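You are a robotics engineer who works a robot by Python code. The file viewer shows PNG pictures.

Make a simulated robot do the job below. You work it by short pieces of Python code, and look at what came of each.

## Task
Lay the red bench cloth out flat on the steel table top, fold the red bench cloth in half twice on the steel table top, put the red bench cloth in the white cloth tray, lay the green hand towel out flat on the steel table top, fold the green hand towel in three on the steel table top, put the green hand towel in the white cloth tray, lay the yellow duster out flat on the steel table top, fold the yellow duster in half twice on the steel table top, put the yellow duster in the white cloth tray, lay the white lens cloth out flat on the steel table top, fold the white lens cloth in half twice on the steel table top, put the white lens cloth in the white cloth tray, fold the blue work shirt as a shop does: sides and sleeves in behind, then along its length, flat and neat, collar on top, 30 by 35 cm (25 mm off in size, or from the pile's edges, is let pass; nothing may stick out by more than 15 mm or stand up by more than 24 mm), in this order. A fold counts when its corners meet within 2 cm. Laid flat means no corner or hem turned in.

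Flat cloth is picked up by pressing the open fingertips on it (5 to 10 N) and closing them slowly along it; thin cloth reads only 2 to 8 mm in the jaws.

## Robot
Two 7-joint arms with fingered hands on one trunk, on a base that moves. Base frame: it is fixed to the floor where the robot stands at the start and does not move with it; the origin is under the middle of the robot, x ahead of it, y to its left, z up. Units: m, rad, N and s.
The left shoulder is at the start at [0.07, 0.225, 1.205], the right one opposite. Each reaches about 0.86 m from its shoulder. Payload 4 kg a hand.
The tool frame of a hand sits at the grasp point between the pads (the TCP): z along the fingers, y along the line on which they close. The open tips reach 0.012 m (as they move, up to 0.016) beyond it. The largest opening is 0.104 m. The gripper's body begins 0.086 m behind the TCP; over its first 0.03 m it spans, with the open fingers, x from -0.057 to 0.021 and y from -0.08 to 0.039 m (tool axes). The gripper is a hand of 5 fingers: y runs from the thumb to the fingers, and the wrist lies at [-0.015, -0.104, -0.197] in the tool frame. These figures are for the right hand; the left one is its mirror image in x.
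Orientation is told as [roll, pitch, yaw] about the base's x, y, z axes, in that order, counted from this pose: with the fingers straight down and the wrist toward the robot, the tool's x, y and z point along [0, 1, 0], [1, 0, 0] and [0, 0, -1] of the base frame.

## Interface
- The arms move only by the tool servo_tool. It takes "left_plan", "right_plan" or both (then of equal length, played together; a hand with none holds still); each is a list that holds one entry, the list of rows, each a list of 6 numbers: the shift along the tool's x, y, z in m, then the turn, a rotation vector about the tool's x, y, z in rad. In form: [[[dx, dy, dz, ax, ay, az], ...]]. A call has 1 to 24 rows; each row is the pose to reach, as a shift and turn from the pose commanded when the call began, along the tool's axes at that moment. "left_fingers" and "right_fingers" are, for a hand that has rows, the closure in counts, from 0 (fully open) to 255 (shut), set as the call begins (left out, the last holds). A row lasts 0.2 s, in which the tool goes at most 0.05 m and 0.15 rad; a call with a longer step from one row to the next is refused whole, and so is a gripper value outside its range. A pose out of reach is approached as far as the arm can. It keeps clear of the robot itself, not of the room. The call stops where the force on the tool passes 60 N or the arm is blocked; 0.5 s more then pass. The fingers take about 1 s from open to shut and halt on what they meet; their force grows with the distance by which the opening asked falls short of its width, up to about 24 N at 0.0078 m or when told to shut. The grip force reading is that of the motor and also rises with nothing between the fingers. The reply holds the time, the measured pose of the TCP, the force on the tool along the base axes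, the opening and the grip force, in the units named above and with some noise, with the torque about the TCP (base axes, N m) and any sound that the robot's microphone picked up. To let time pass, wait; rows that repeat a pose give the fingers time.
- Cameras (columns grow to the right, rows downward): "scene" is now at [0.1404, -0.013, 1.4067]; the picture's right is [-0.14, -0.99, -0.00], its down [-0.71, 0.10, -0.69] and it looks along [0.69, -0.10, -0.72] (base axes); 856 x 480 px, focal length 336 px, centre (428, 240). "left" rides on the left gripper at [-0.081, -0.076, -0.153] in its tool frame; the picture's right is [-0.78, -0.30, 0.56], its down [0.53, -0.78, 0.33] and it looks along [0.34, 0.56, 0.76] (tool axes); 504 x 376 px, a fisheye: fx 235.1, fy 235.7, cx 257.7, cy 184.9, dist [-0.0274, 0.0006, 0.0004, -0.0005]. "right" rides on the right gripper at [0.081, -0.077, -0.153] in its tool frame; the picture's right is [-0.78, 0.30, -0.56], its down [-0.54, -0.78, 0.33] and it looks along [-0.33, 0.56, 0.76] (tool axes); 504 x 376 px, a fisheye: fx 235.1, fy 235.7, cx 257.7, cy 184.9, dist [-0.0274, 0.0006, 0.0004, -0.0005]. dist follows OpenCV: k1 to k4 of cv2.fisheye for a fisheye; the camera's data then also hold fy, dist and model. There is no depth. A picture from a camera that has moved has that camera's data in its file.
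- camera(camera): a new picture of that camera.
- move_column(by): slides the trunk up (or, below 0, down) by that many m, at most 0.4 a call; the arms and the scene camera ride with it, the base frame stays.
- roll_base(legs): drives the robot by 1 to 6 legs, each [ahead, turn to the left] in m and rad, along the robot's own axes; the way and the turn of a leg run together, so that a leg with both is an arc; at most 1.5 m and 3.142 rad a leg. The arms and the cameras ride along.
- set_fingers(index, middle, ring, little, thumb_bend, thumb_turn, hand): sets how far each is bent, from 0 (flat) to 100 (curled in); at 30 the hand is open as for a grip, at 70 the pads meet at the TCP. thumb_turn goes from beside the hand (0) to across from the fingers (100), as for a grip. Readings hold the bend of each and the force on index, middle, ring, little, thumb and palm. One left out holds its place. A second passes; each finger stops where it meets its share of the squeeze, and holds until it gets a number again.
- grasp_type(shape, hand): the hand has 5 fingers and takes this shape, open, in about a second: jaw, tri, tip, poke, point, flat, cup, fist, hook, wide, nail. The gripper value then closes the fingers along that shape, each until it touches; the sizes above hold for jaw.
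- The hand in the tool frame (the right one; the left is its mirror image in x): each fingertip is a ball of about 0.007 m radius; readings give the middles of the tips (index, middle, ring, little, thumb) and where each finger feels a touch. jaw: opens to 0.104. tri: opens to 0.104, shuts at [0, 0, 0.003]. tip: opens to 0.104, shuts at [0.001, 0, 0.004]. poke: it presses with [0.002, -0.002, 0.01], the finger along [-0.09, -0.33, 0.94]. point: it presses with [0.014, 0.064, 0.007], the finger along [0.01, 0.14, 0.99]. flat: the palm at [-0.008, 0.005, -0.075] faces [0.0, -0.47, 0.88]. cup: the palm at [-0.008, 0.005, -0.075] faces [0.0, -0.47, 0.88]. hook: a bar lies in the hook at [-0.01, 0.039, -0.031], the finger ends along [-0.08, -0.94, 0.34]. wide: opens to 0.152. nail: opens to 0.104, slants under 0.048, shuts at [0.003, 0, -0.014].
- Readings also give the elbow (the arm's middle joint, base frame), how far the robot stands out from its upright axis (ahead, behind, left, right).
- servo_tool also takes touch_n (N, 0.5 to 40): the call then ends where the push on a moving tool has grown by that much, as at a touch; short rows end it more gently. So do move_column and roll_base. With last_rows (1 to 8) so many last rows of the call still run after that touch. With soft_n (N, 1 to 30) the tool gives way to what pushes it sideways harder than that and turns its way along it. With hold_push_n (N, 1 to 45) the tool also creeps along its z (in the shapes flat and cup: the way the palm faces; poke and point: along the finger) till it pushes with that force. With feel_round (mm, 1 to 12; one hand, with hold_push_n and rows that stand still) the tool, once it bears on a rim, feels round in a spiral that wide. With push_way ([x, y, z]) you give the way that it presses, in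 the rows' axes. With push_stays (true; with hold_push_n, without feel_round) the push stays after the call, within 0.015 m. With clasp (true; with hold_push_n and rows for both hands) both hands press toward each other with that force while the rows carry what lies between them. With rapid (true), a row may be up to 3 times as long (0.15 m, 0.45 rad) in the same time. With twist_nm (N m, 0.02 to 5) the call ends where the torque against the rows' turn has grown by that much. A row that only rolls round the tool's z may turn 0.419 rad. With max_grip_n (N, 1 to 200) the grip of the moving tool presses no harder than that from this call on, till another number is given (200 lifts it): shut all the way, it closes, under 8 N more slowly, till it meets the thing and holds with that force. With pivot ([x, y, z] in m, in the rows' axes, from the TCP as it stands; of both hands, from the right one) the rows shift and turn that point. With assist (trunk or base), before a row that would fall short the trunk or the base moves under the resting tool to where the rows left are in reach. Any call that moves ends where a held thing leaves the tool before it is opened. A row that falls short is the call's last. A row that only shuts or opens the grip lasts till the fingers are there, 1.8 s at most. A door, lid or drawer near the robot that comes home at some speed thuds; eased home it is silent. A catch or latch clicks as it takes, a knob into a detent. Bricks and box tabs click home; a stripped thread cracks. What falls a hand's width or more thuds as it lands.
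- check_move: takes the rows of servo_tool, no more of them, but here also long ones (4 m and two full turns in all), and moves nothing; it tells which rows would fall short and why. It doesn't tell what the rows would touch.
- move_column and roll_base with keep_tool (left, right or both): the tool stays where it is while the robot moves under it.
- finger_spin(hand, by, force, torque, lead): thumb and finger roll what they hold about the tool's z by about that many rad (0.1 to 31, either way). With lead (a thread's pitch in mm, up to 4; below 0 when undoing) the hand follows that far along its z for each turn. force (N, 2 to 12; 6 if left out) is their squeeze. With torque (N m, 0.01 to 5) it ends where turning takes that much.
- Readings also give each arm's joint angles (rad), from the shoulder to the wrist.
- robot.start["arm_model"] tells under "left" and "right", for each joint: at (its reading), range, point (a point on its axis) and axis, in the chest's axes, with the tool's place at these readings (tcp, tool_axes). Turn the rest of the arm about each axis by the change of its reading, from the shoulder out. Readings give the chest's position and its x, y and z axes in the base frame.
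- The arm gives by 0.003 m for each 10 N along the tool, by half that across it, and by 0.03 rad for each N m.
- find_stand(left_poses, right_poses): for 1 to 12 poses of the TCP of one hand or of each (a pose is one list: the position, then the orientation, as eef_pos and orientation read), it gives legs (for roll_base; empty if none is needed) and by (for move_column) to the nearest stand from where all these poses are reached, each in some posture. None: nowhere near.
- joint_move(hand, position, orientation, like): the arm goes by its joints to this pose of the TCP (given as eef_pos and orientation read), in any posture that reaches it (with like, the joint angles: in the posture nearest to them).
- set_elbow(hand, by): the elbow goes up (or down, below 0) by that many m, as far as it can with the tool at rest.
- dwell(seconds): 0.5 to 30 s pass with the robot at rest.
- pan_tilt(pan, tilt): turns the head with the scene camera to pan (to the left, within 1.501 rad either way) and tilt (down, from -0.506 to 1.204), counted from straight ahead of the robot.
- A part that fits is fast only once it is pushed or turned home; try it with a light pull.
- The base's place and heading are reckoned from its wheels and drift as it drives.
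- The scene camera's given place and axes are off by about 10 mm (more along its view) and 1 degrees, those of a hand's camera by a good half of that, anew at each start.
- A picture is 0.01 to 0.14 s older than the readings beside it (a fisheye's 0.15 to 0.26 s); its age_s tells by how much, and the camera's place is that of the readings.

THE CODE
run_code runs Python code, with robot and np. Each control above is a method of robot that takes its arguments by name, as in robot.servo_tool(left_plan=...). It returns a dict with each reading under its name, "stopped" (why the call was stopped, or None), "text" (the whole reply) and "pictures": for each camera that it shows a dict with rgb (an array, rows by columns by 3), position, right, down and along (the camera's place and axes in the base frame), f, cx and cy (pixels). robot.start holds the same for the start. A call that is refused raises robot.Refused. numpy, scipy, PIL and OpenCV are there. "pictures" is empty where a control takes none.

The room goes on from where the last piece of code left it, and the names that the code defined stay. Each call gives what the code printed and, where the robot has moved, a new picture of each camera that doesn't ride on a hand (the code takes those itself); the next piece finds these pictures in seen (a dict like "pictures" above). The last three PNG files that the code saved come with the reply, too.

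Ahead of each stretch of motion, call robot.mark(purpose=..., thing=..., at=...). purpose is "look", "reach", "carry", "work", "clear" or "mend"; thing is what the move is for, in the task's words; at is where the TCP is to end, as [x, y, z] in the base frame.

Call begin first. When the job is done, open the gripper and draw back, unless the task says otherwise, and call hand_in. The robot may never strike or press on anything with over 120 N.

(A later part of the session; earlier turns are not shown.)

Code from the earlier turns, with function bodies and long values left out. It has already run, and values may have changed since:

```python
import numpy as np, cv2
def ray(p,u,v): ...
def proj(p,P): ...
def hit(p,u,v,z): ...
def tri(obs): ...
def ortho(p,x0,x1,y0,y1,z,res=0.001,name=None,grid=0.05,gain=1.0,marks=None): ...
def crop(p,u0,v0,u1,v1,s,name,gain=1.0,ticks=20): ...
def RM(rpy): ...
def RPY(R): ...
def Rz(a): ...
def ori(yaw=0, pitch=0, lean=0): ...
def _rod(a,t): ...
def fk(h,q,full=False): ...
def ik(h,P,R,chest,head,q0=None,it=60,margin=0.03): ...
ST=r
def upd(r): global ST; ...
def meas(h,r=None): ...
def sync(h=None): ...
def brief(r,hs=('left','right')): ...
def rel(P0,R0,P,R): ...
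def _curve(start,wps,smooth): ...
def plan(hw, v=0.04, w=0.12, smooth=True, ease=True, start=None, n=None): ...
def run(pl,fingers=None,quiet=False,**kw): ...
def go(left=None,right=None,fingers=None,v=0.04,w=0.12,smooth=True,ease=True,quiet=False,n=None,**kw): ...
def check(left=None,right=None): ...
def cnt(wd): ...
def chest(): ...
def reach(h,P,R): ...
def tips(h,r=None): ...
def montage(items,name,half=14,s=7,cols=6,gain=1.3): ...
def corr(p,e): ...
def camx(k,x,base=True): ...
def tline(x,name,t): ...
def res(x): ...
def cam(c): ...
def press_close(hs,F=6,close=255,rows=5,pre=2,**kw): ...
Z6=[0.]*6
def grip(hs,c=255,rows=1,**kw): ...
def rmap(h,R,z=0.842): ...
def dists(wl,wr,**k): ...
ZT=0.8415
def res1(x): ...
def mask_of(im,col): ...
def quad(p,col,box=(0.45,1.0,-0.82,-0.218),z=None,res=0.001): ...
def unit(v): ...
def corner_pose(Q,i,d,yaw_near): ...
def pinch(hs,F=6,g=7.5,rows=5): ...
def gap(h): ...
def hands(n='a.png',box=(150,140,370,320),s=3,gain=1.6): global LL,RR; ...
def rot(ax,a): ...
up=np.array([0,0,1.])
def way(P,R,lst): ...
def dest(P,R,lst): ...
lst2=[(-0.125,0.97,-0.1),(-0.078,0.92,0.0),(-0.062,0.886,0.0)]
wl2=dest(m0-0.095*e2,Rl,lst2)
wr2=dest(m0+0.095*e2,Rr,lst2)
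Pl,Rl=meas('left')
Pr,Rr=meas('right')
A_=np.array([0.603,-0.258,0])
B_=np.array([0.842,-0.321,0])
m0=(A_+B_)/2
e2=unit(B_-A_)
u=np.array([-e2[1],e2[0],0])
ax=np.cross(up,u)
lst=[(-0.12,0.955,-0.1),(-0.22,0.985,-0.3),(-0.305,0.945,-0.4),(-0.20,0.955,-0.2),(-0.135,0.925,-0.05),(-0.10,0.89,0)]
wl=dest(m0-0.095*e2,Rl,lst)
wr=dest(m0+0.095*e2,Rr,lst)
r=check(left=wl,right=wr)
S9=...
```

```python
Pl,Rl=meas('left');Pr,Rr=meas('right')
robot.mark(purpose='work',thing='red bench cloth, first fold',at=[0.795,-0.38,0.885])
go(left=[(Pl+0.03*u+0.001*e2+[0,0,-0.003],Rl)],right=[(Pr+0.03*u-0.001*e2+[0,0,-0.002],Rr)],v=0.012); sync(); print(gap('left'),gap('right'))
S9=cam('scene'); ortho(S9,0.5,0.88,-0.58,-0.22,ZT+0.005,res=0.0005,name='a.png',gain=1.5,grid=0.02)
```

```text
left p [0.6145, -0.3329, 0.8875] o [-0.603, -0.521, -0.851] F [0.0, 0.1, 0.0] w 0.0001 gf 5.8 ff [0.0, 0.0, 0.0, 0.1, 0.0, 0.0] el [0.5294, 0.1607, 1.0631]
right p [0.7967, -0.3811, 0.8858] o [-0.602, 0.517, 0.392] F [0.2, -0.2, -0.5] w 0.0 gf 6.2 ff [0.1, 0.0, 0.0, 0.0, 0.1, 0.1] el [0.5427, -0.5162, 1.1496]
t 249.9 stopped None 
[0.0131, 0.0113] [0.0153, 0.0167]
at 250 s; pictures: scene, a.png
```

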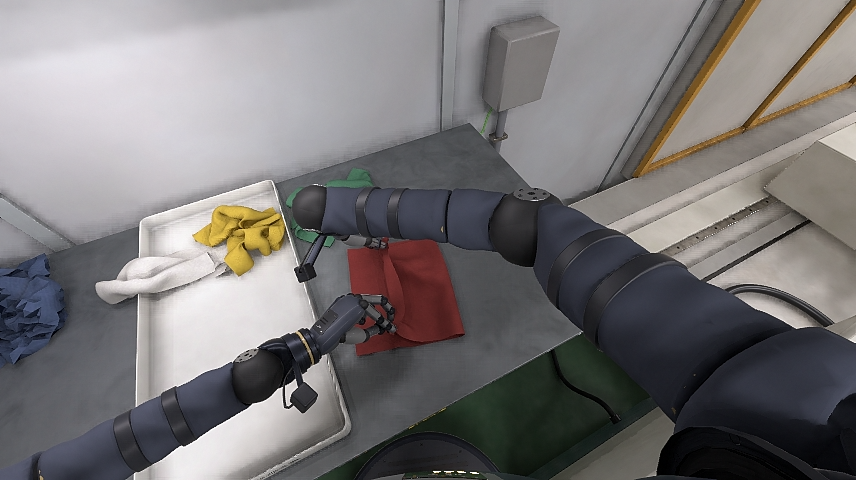

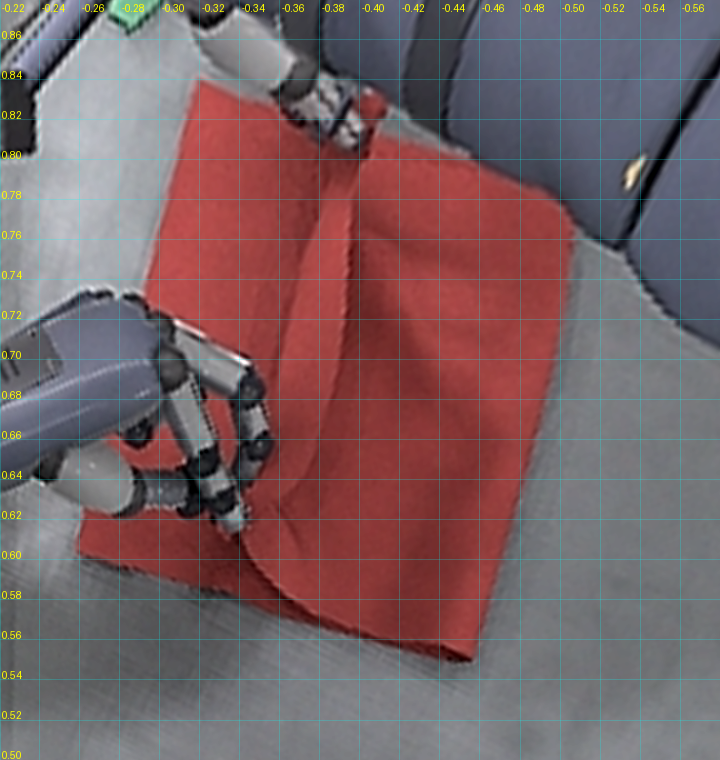

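```python
Pl,Rl=meas('left');Pr,Rr=meas('right')
go(left=[(Pl+0.016*u+[0,0,-0.004],Rl)],right=[(Pr+0.011*u+[0,0,-0.004],Rr)],v=0.01,quiet=True); sync()
S9=cam('scene'); ortho(S9,0.5,0.88,-0.58,-0.22,ZT+0.005,res=0.0007,name='b.png',gain=1.5,grid=0.02)
robot.mark(purpose='clear',thing='red bench cloth',at=[0.83,-0.30,0.95])
grip(['left','right'],cnt(0.035))
Pl,Rl=meas('left');Pr,Rr=meas('right')
go(left=[(Pl+0.035*u+[0,0,0.012],Rl),(Pl+0.09*u+[0,0,0.10],rot(ax,-0.4)@Rl)],right=[(Pr+0.035*u+[0,0,0.012],Rr),(Pr+0.05*u+[0.0,0,0.10],rot(ax,-0.5)@Rr)],v=0.025); sync()
S9=cam('scene'); ortho(S9,0.5,0.88,-0.58,-0.22,ZT+0.005,res=0.0005,name='a.png',gain=1.5,grid=0.02)
hands('c.png',box=(60,60,440,376),s=2)
```

```text
left p [0.6167, -0.3161, 0.883] o [-0.602, -0.522, -0.853] F [0.2, -0.6, 0.2] w 0.0375 gf 0.0 ff [0.1, 0.0, 0.1, 0.1, 0.1, 0.0] el [0.5178, 0.1726, 1.0691]
right p [0.7987, -0.3688, 0.8824] o [-0.603, 0.518, 0.395] F [0.7, 0.1, -0.9] w 0.0337 gf 0.0 ff [0.0, 0.0, 0.0, 0.0, 0.1, 0.0] el [0.5435, -0.4985, 1.1493]
t 253.1 stopped None 
left p [0.6404, -0.2308, 0.9813] o [-0.257, -0.279, -0.99] F [-0.4, -0.7, 0.9] w 0.0375 gf 0.1 ff [0.0, 0.0, 0.0, 0.0, 0.0, 0.0] el [0.5888, 0.2235, 1.2343]
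right p [0.8102, -0.3188, 0.9826] o [-0.211, 0.182, 0.525] F [0.1, 0.2, 0.1] w 0.0337 gf 0.0 ff [0.0, 0.0, 0.0, 0.0, 0.1, 0.1] el [0.5433, -0.573, 1.1865]
t 255.2 stopped None
at 255 s; pictures: scene, b.png, a.png, c.png
```

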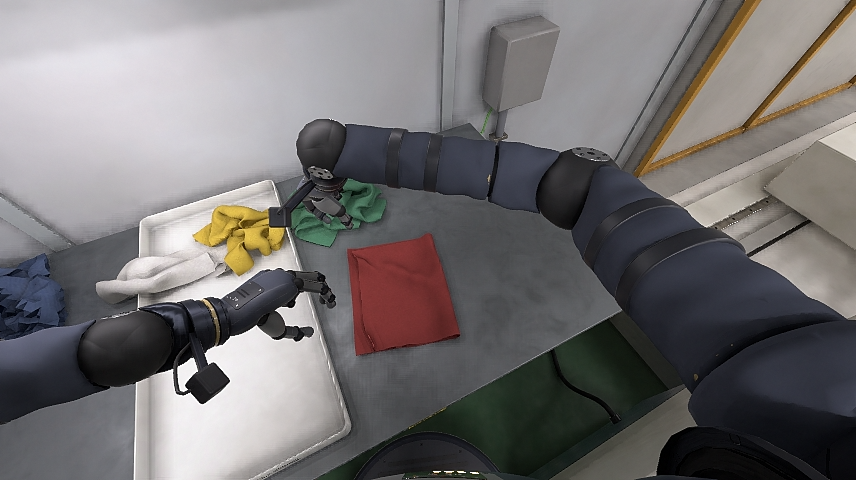

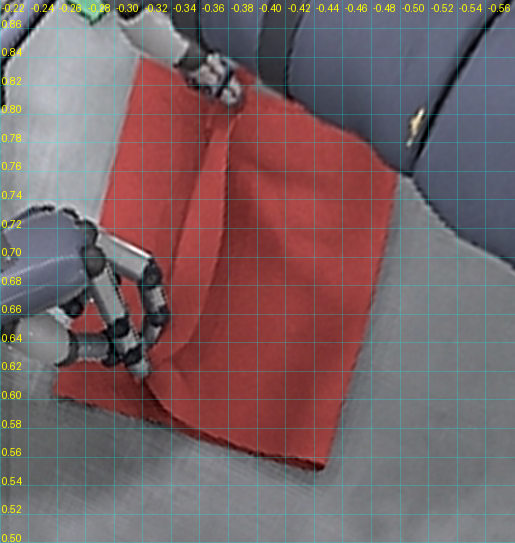

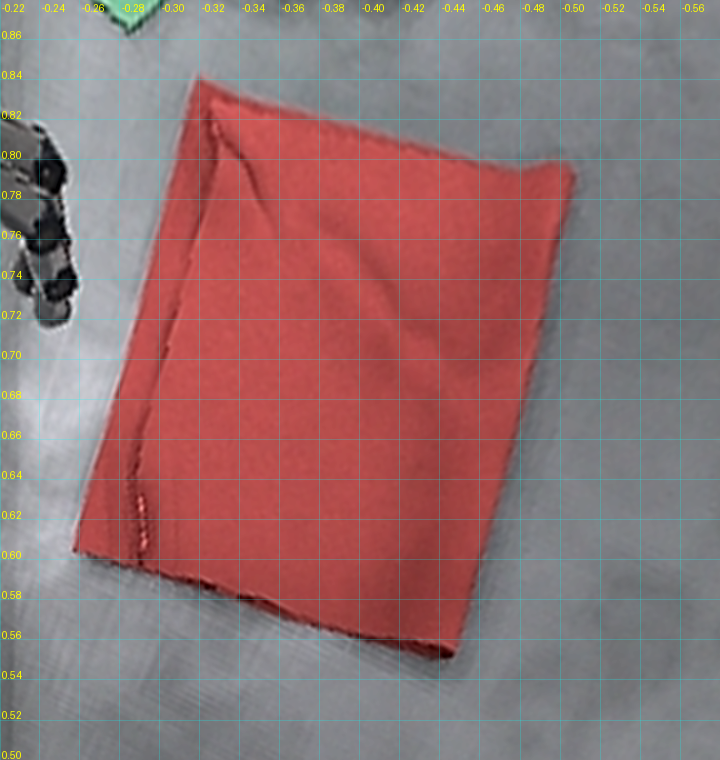

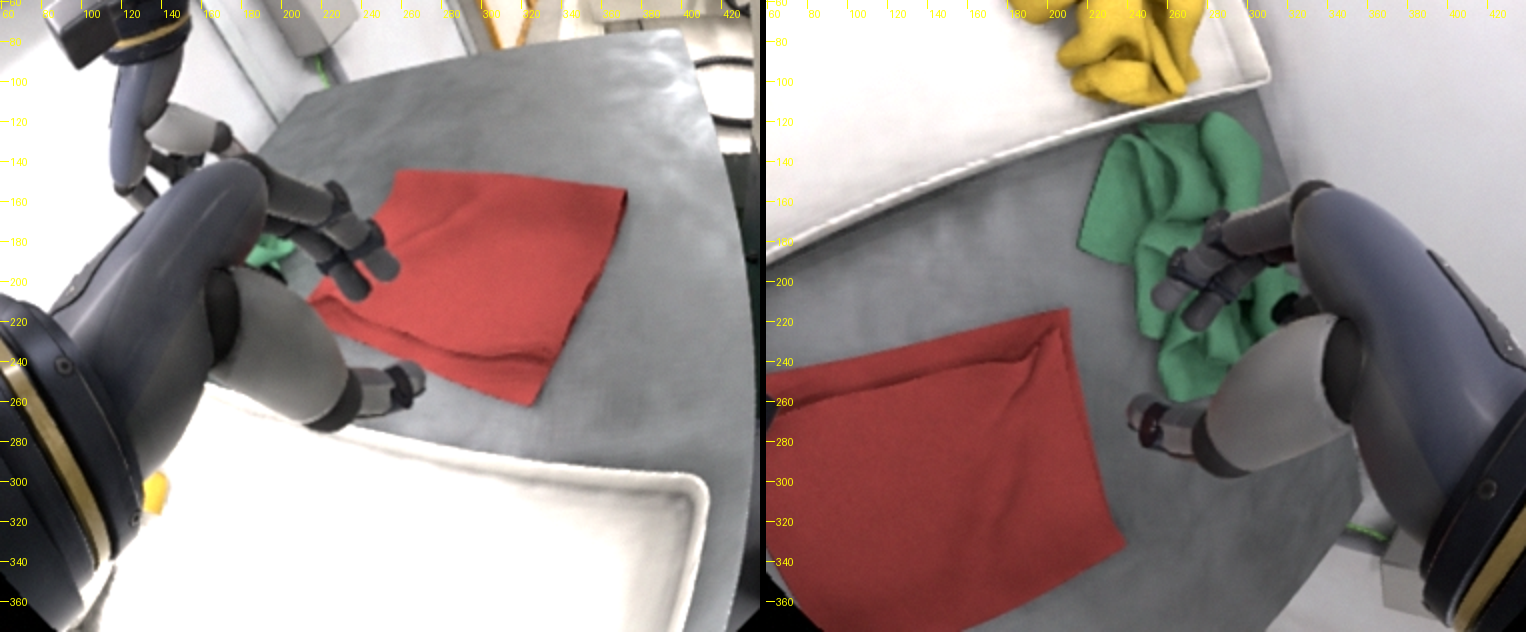

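```python
crop(S9,345,315,395,365,14,'a.png',gain=1.6,ticks=10)
crop(LL,285,205,355,270,12,'b.png',gain=1.5,ticks=10)
```

```text
at 255 s; pictures: a.png, b.png
```

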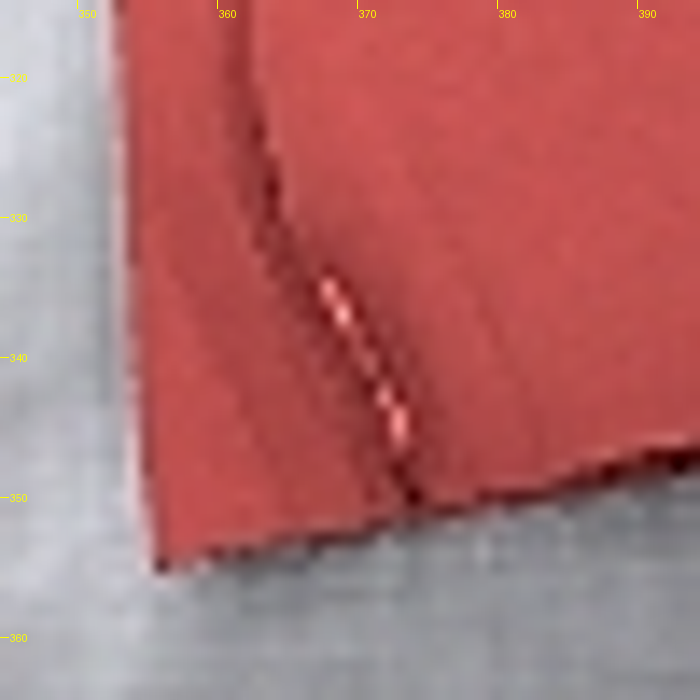

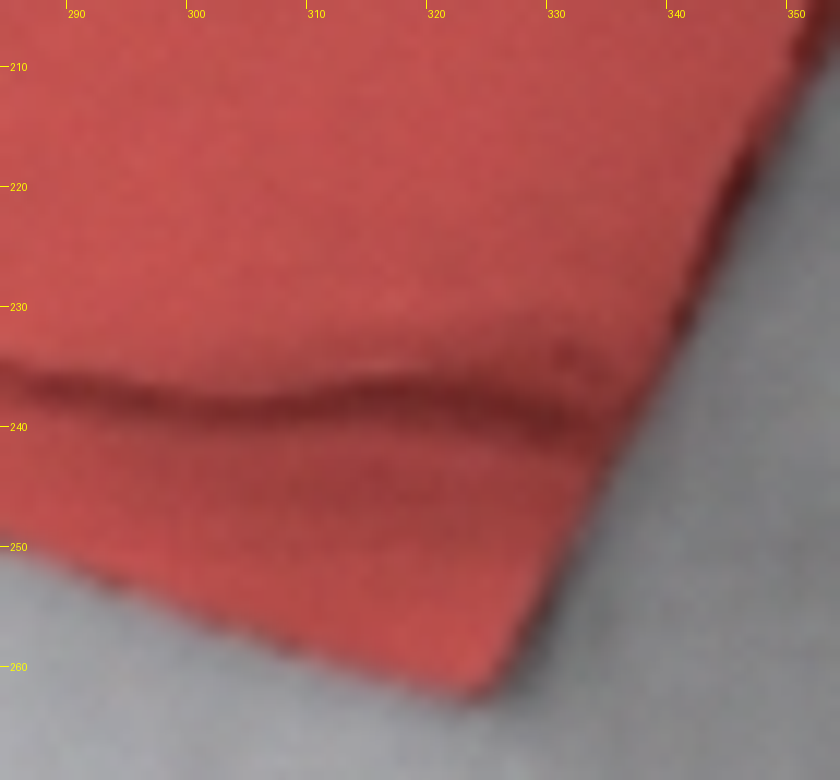

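```python
print('Dtip',tri([(S9,373,346),(LL,331,230)]),tri([(S9,374,350),(LL,335,241)]),tri([(S9,368,335),(LL,317,235)]))
crop(S9,340,240,390,280,12,'a.png',gain=1.6,ticks=10)
crop(RR,165,205,225,255,12,'b.png',gain=2,ticks=10)
```

```text
Dtip (array([ 0.6005, -0.2913,  0.8657]), [0.0012, 0.0012]) (array([ 0.6007, -0.2899,  0.8394]), [0.0005, 0.0005]) (array([ 0.625 , -0.29  ,  0.8547]), [0.0021, 0.0021])
at 255 s; pictures: a.png, b.png
```

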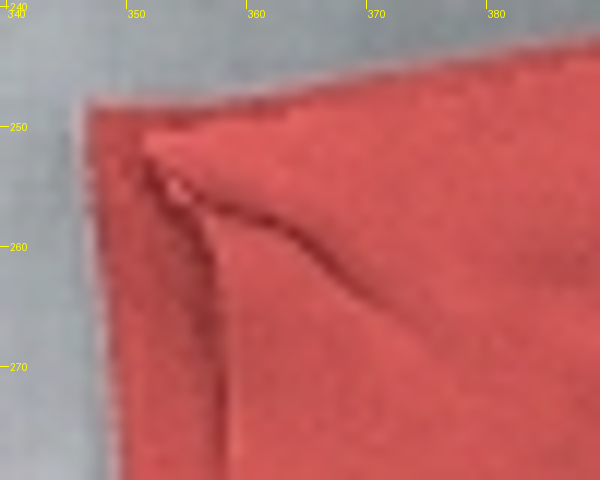

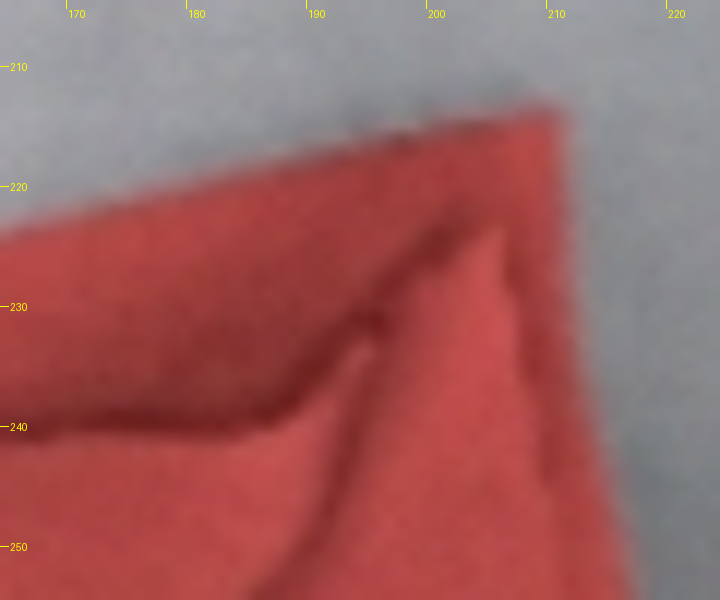

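```python
Rl=ori(-1.3);Rr=ori(0.8)
robot.mark(purpose='work',thing='red bench cloth, smooth the corners',at=[0.612,-0.275,0.855])
wl=[([0.615,-0.30,0.93],Rl),([0.607,-0.315,0.868],Rl),([0.611,-0.300,0.860],Rl),([0.614,-0.288,0.857],Rl)]
wr=[([0.805,-0.34,0.93],Rr),([0.803,-0.348,0.88],Rr),([0.803,-0.348,0.866],Rr),([0.803,-0.348,0.857],Rr)]
go(left=wl,right=wr,fingers={'left':250,'right':250},v=0.025,quiet=True); sync()
def wipe(d,F=3,n=4,pre=3):
    a={}
    for h,v in d.items():
        P,R=meas(h); a[h+'_plan']=[[Z6]*pre+[rel(P,R,P+np.array(v)*(k+1)/n,R) for k in range(n)]]
    r=upd(robot.servo_tool(**a,hold_push_n=F)); brief(r,list(d)); sync(); return r
wipe({'left':0.012*u,'right':0.012*u+0.003*e2})
hands('c.png',box=(150,150,370,320),s=3)
```

```text
left p [0.6155, -0.2766, 0.8531] o [-0.002, 0.0, -1.299] F [-0.1, -0.2, 1.4] w 0.0039 gf 5.9 ff [0.0, 0.0, 0.0, 0.0, 0.0, 0.0] el [0.666, 0.1108, 1.1629]
right p [0.811, -0.341, 0.8547] o [-0.002, -0.005, 0.798] F [-0.7, -1.2, 3.9] w 0.0 gf 0.0 ff [0.1, 0.1, 0.0, 0.1, 0.0, 0.0] el [0.4929, -0.5936, 1.1116]
t 259.8 stopped None
at 260 s; pictures: scene, c.png
```

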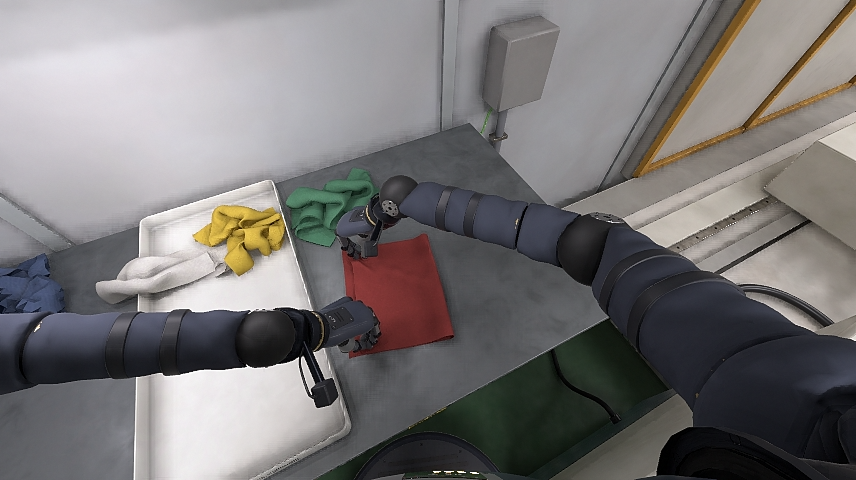

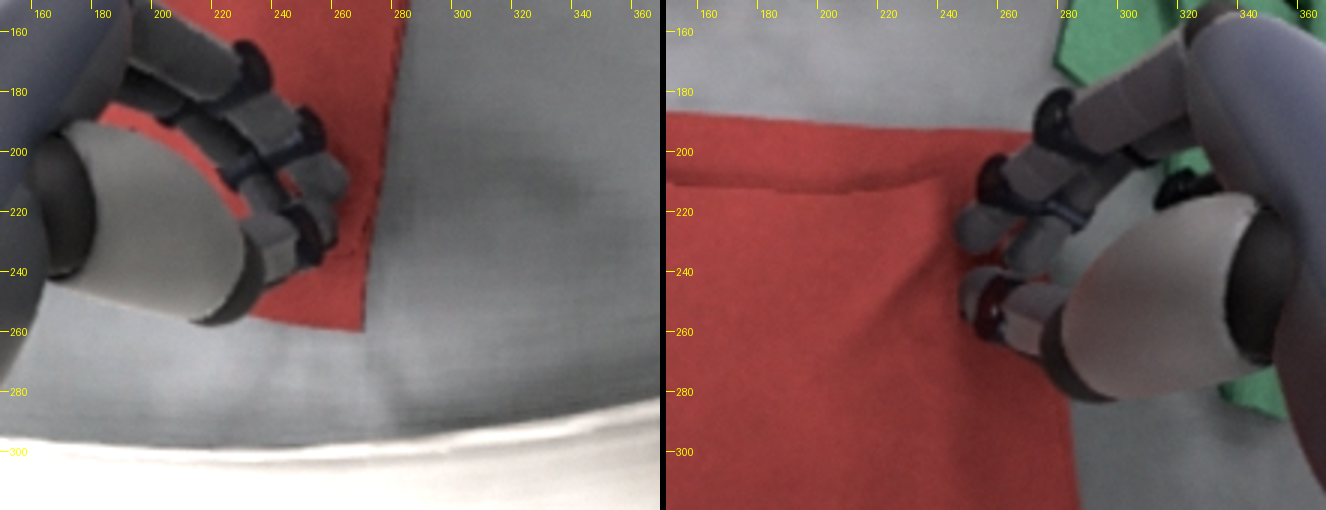

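```python
Pl,Rl=meas('left');Pr,Rr=meas('right')
go(left=[(Pl+[0,0,0.012],Rl)],right=[(Pr+[0,0,0.04],Rr)],v=0.02); sync(); print(gap('left'),ST['left_fingertips'])
hands('c.png',box=(190,170,320,290),s=6)
S9=cam('scene'); ortho(S9,0.5,0.88,-0.58,-0.22,ZT+0.005,res=0.0005,name='a.png',gain=1.5,grid=0.02)
```

```text
left p [0.6163, -0.275, 0.8589] o [-0.005, -0.001, -1.298] F [-0.2, -0.5, 0.3] w 0.0014 gf 0.1 ff [0.0, 0.0, 0.1, 0.0, 0.1, 0.0] el [0.67, 0.1107, 1.1676]
right p [0.8115, -0.3376, 0.8758] o [-0.002, -0.003, 0.798] F [0.3, 0.3, 0.2] w 0.0021 gf 0.1 ff [0.0, 0.0, 0.0, 0.0, 0.1, 0.0] el [0.4962, -0.5989, 1.1178]
t 261.1 stopped stopped in row 5 (left hand): the held thing left the tool; the commanded pose is now the measured one 
[0.0199, 0.0186] [[-0.0086, 0.0086, 0.0029], [0.0088, 0.0075, 0.0042], [0.0253, -0.0069, -0.0579], [0.037, -0.0076, -0.0642], [0.0004, -0.0091, 0.0029]]
at 261 s; pictures: scene, c.png, a.png
```

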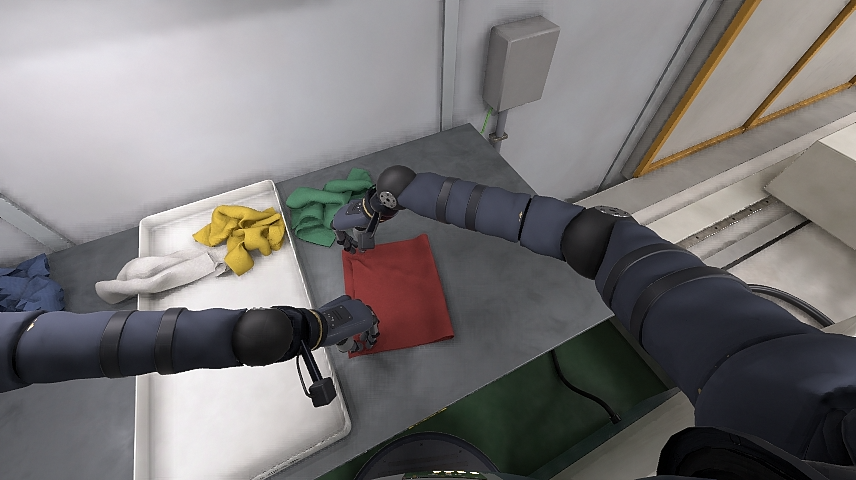

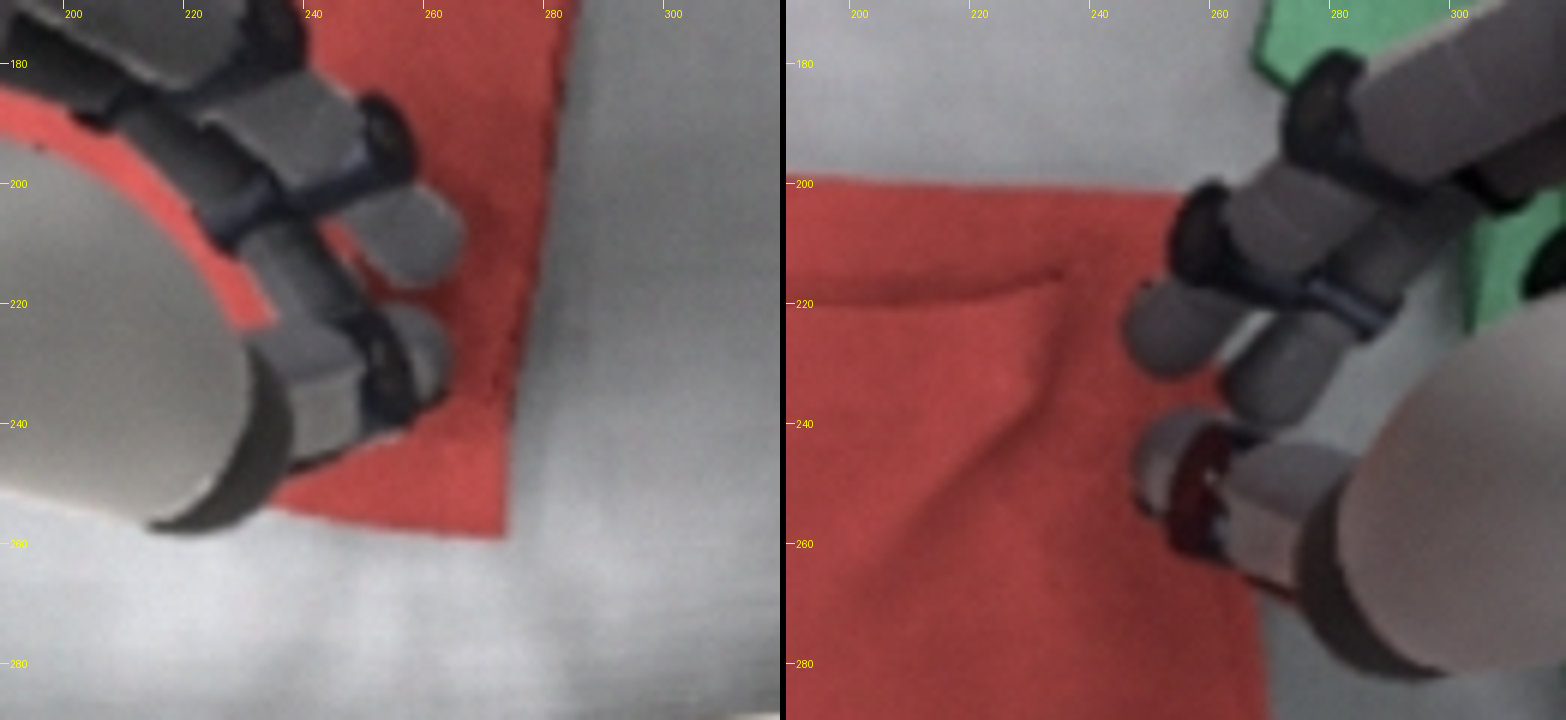

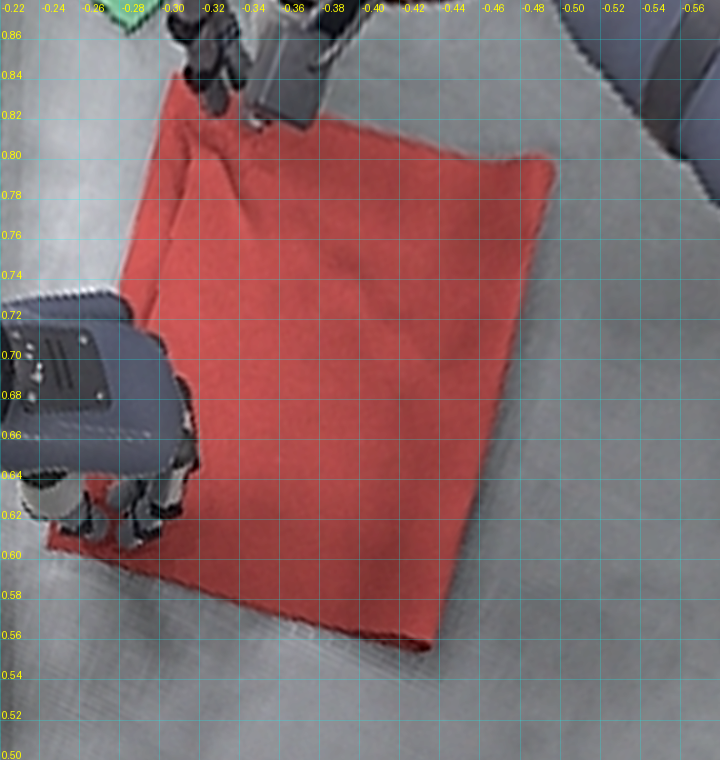

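```python
Pl,Rl=meas('left');Pr,Rr=meas('right')
robot.mark(purpose='reach',thing='red bench cloth, far corners',at=[0.82,-0.32,0.95])
go(left=[(Pl+[0,0,0.04],Rl),([0.70,-0.25,0.95],ori(-1.15)),([0.80,-0.27,0.96],ori(-1.0))],right=[(Pr+[0,0,0.04],Rr),([0.81,-0.45,0.95],ori(0.65)),([0.79,-0.53,0.96],ori(0.55))],fingers={'left':cnt(0.042),'right':cnt(0.042)},v=0.03); sync()
S9=cam('scene'); ortho(S9,0.5,0.88,-0.58,-0.22,ZT+0.005,res=0.0005,name='a.png',gain=1.5,grid=0.02)
hands('c.png',box=(100,100,440,376),s=2)
```

```text
left p [0.8007, -0.2698, 0.9615] o [-0.004, 0.001, -0.999] F [-0.1, 0.2, -0.3] w 0.0413 gf 0.1 ff [0.0, 0.0, 0.1, 0.0, 0.0, 0.1] el [0.6907, 0.1172, 1.2446]
right p [0.7895, -0.533, 0.9613] o [0.0, -0.002, 0.55] F [0.5, 0.3, 0.1] w 0.0414 gf 0.1 ff [0.1, 0.1, 0.1, 0.1, 0.1, 0.0] el [0.42, -0.7178, 1.1619]
t 263.7 stopped None
at 264 s; pictures: scene, a.png, c.png
```

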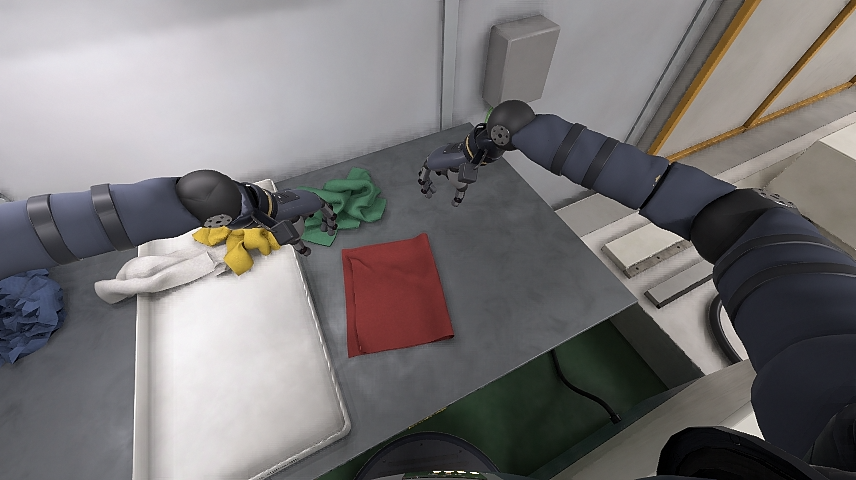

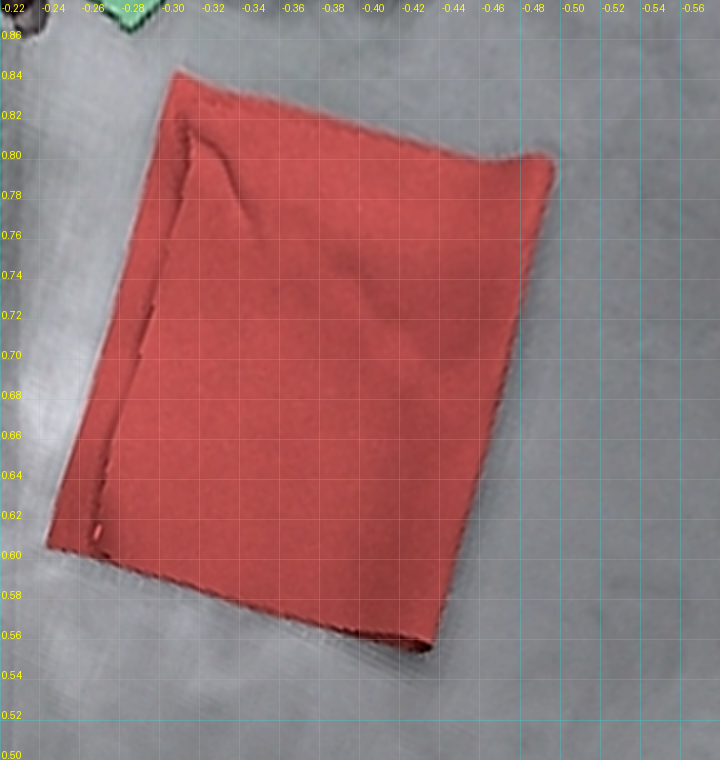

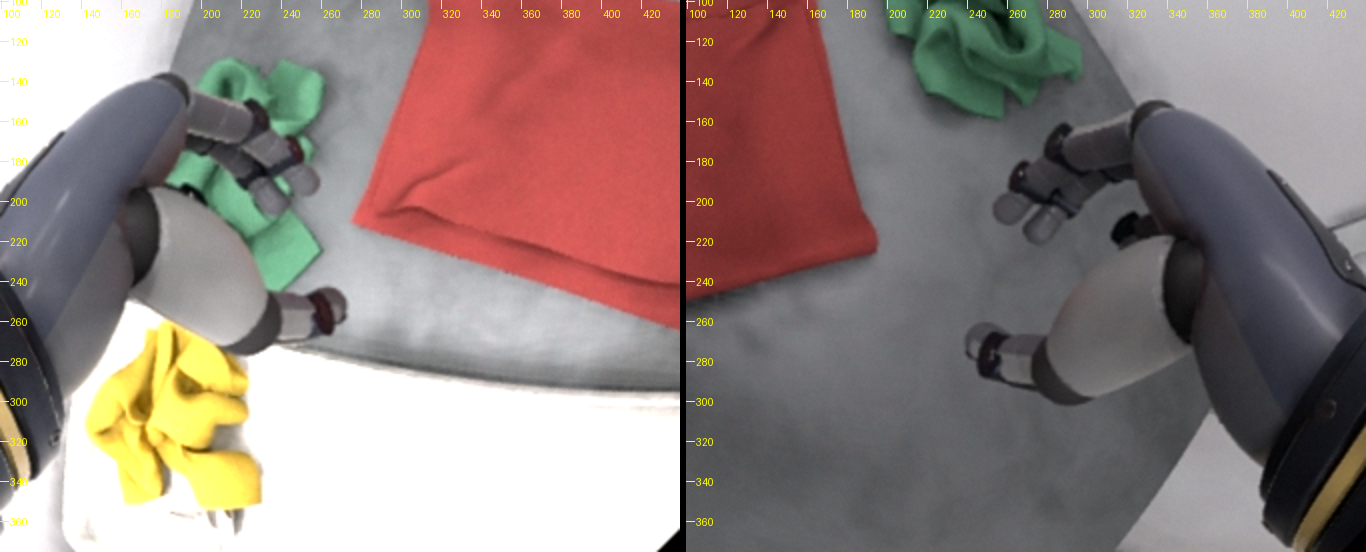

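```python
crop(LL,270,170,504,310,5,'a.png',gain=1.3,ticks=10)
crop(S9,335,240,395,365,7,'b.png',gain=1.6,ticks=10)
print(LL['position'],RR['position'])
ortho(LL,0.58,0.86,-0.38,-0.22,ZT+0.005,res=0.0004,name='c.png',gain=1.3,grid=0.02)
```

```text
[ 0.6804 -0.2438  1.1166] [ 0.6812 -0.4997  1.1126]
at 264 s; pictures: a.png, b.png, c.png
```

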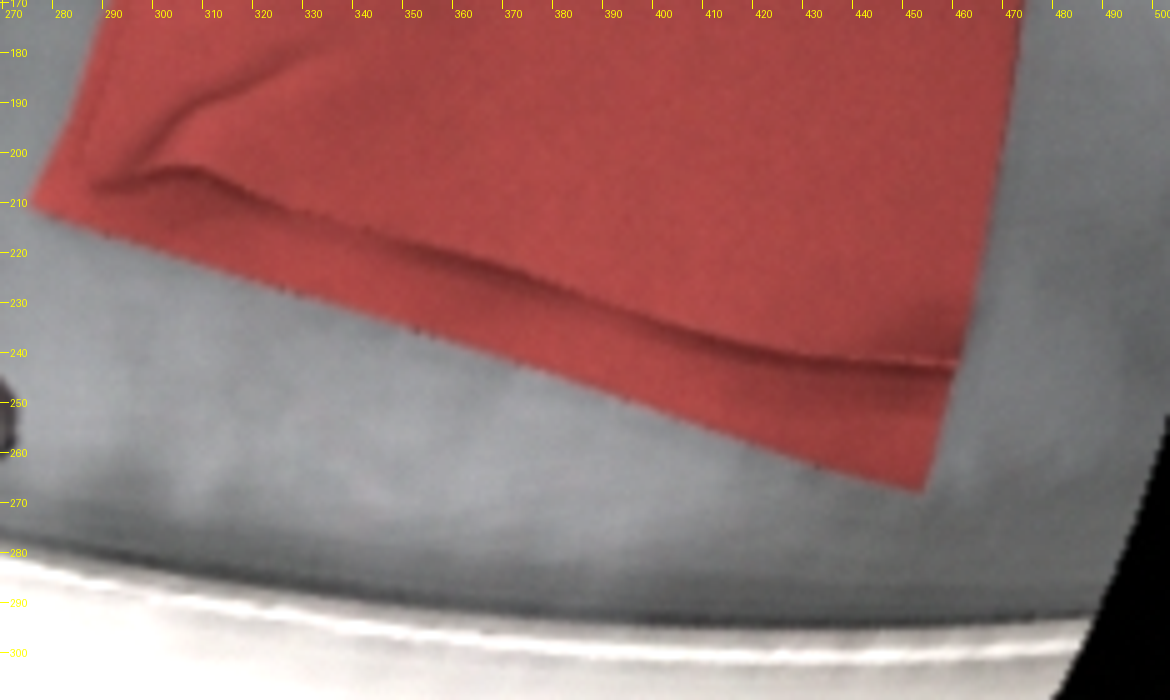

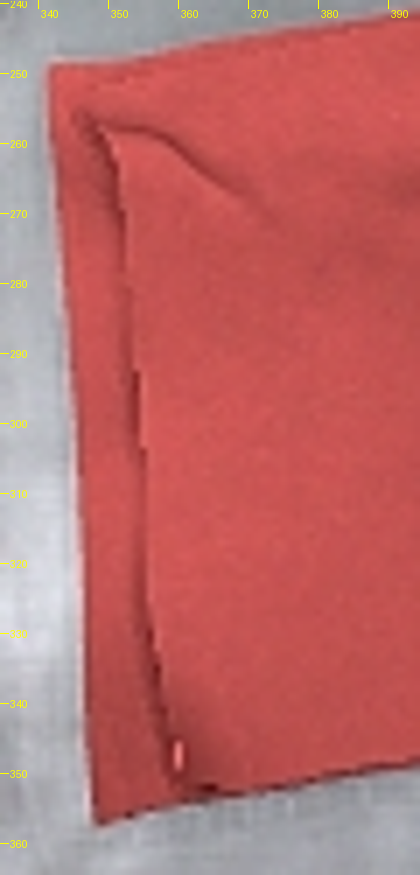

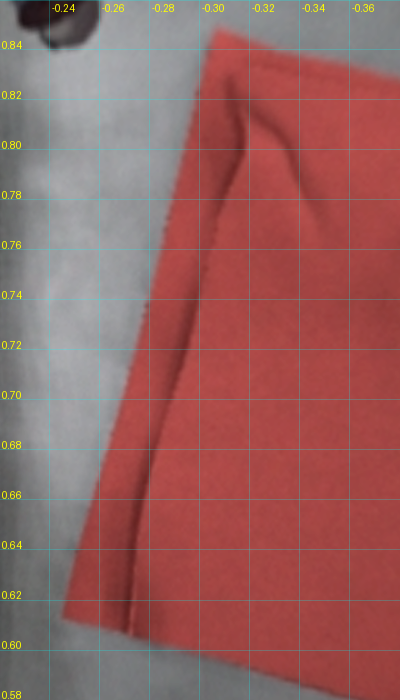

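```python
Rl=ori(-1.75)
robot.mark(purpose='mend',thing='red bench cloth, near corner of the first fold',at=[0.613,-0.271,0.857])
go(left=[([0.66,-0.27,0.92],ori(-1.5)),([0.613,-0.271,0.885],Rl),([0.613,-0.271,0.8555],Rl)],fingers={'left':cnt(0.024)},v=0.03); sync()
LL=cam('left'); crop(LL,190,170,320,290,6,'a.png',gain=1.6)
r=grip(['left'],255,rows=2,max_grip_n=5); print(gap('left'))
LL=cam('left'); crop(LL,190,170,320,290,6,'b.png',gain=1.6)
```

```text
left p [0.6109, -0.2708, 0.8535] o [0.007, -0.001, -1.751] F [0.0, 1.4, 5.7] w 0.0248 gf 0.0 ff [0.0, 0.0, 0.1, 0.0, 0.0, 0.0] el [0.6904, 0.099, 1.1988]
t 266.3 stopped None 
left p [0.6117, -0.2718, 0.8538] o [0.006, -0.005, -1.749] F [-0.1, -0.3, 7.0] w 0.0034 gf 0.0 ff [0.0, 0.1, 0.0, 0.0, 0.0, 0.0] el [0.6889, 0.0969, 1.1985]
t 267.2 stopped None 
[0.0192, 0.0208]
at 267 s; pictures: scene, a.png, b.png
```

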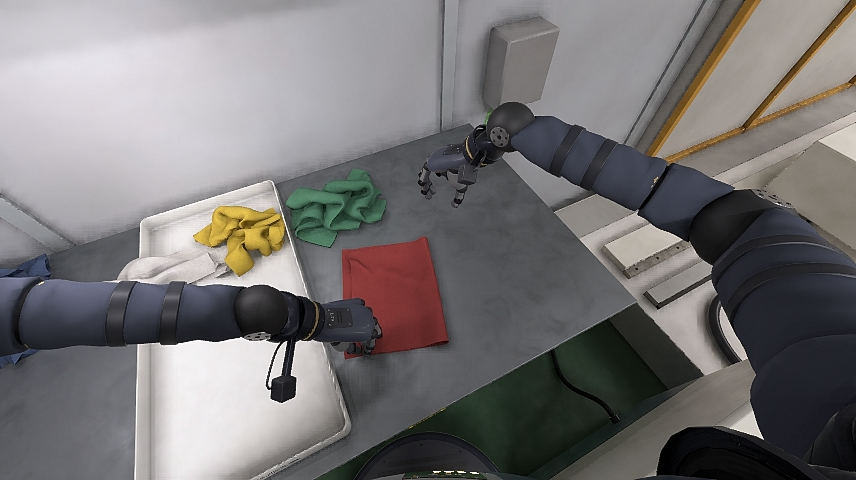

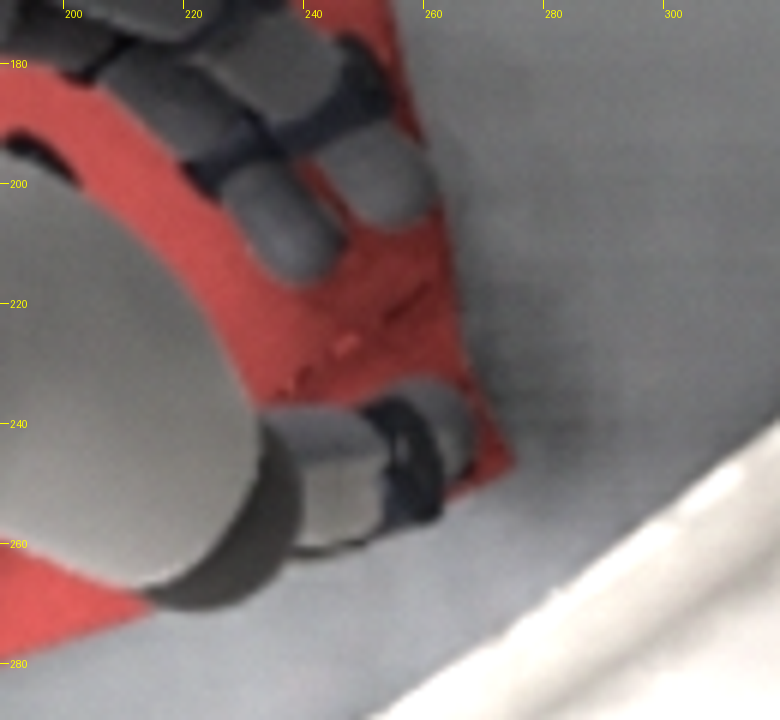

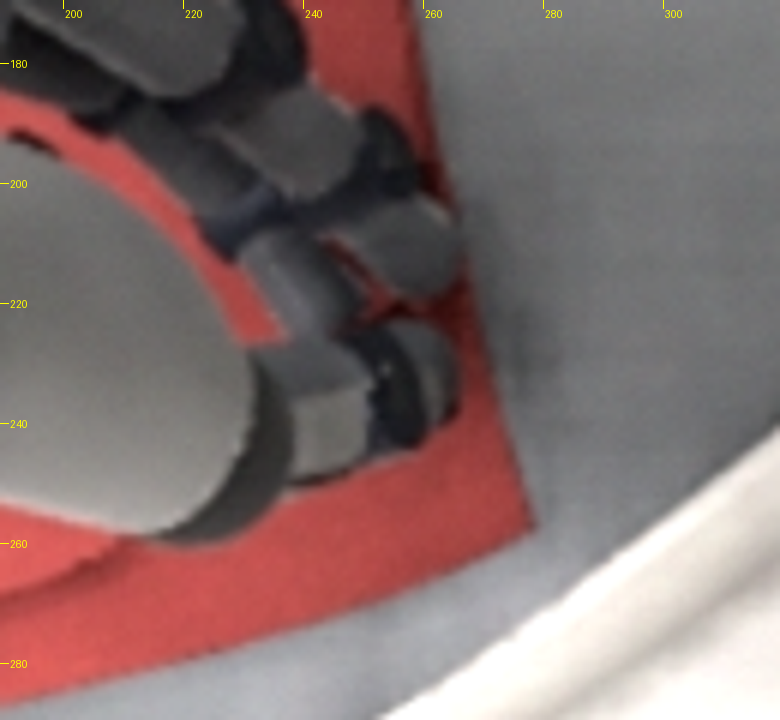

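```python
r=grip(['left'],255,rows=2); print(gap('left')); sync()
Pl,Rl=meas('left')
go(left=[(Pl+[0,0,0.012],Rl)],v=0.006); sync(); print(gap('left'))
LL=cam('left'); crop(LL,170,170,320,300,6,'b.png',gain=1.6)
S9=cam('scene'); ortho(S9,0.5,0.88,-0.56,-0.2,ZT+0.005,res=0.0005,name='a.png',gain=1.5,grid=0.02)
```

```text
left p [0.6117, -0.2718, 0.854] o [0.006, -0.002, -1.751] F [0.2, -1.2, 8.3] w 0.0002 gf 4.9 ff [0.0, 0.0, 0.0, 0.0, 0.0, 0.1] el [0.6889, 0.0969, 1.1985]
t 268.4 stopped None 
[0.0149, 0.0157]
left p [0.6136, -0.2714, 0.8631] o [0.005, 0.002, -1.748] F [-0.5, 0.1, 0.9] w 0.0002 gf 4.9 ff [0.0, 0.0, 0.1, 0.0, 0.1, 0.1] el [0.6934, 0.0945, 1.2105]
t 269.8 stopped None 
[0.0163, 0.017]
at 270 s; pictures: scene, b.png, a.png
```

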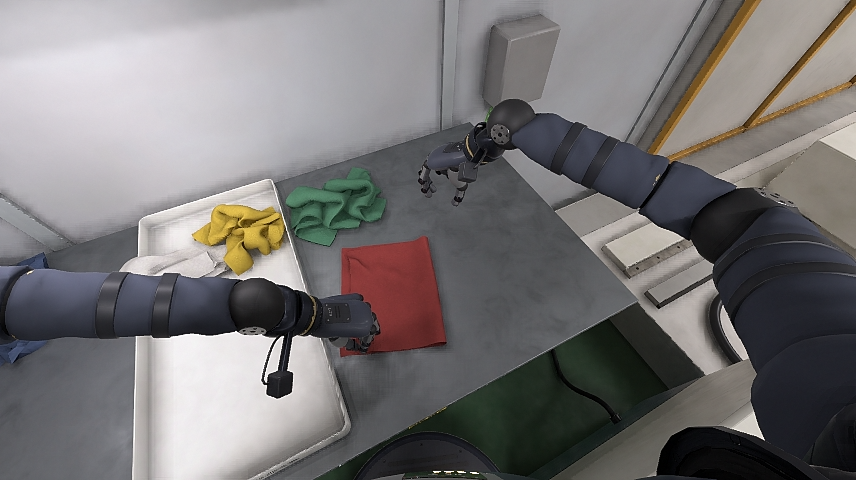

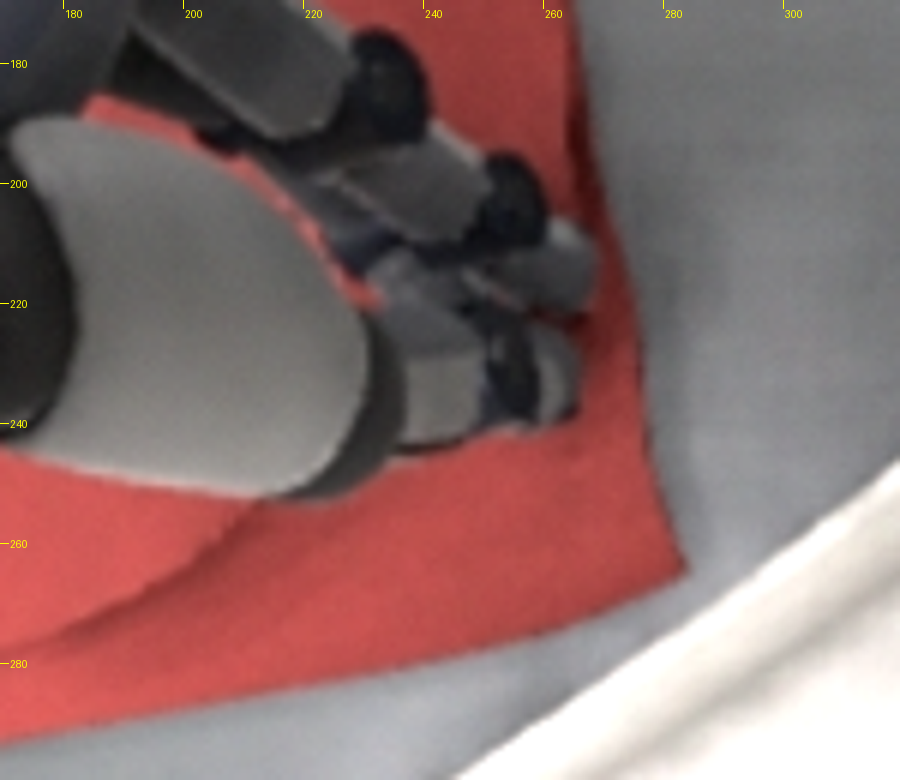

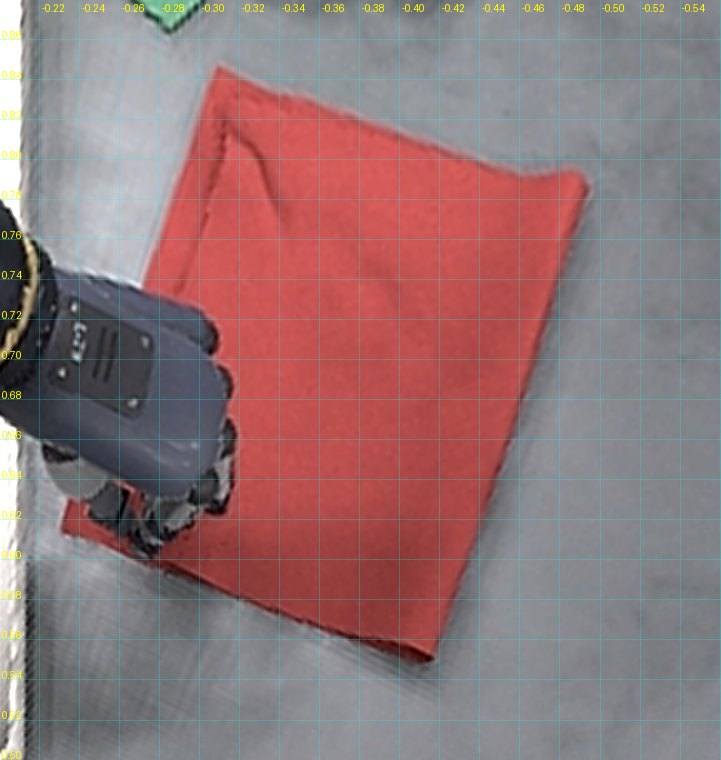

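```python
e2=np.array([0.948,-0.317,0]);u=np.array([0.317,0.948,0])
Pl,Rl=meas('left')
go(left=[(Pl+0.022*u+0.001*e2+[0,0,-0.001],Rl)],v=0.006); sync(); print(gap('left'))
LL=cam('left'); crop(LL,170,170,320,300,6,'b.png',gain=1.6)
S9=cam('scene'); ortho(S9,0.5,0.88,-0.56,-0.2,ZT+0.005,res=0.0005,name='a.png',gain=1.5,grid=0.02)
```

```text
left p [0.6211, -0.2513, 0.8638] o [0.005, 0.001, -1.748] F [0.5, -0.3, -0.2] w 0.0002 gf 4.9 ff [0.0, 0.0, 0.1, 0.0, 0.1, 0.1] el [0.6915, 0.1141, 1.2216]
t 271.4 stopped None 
[0.0163, 0.017]
at 271 s; pictures: scene, b.png, a.png
```

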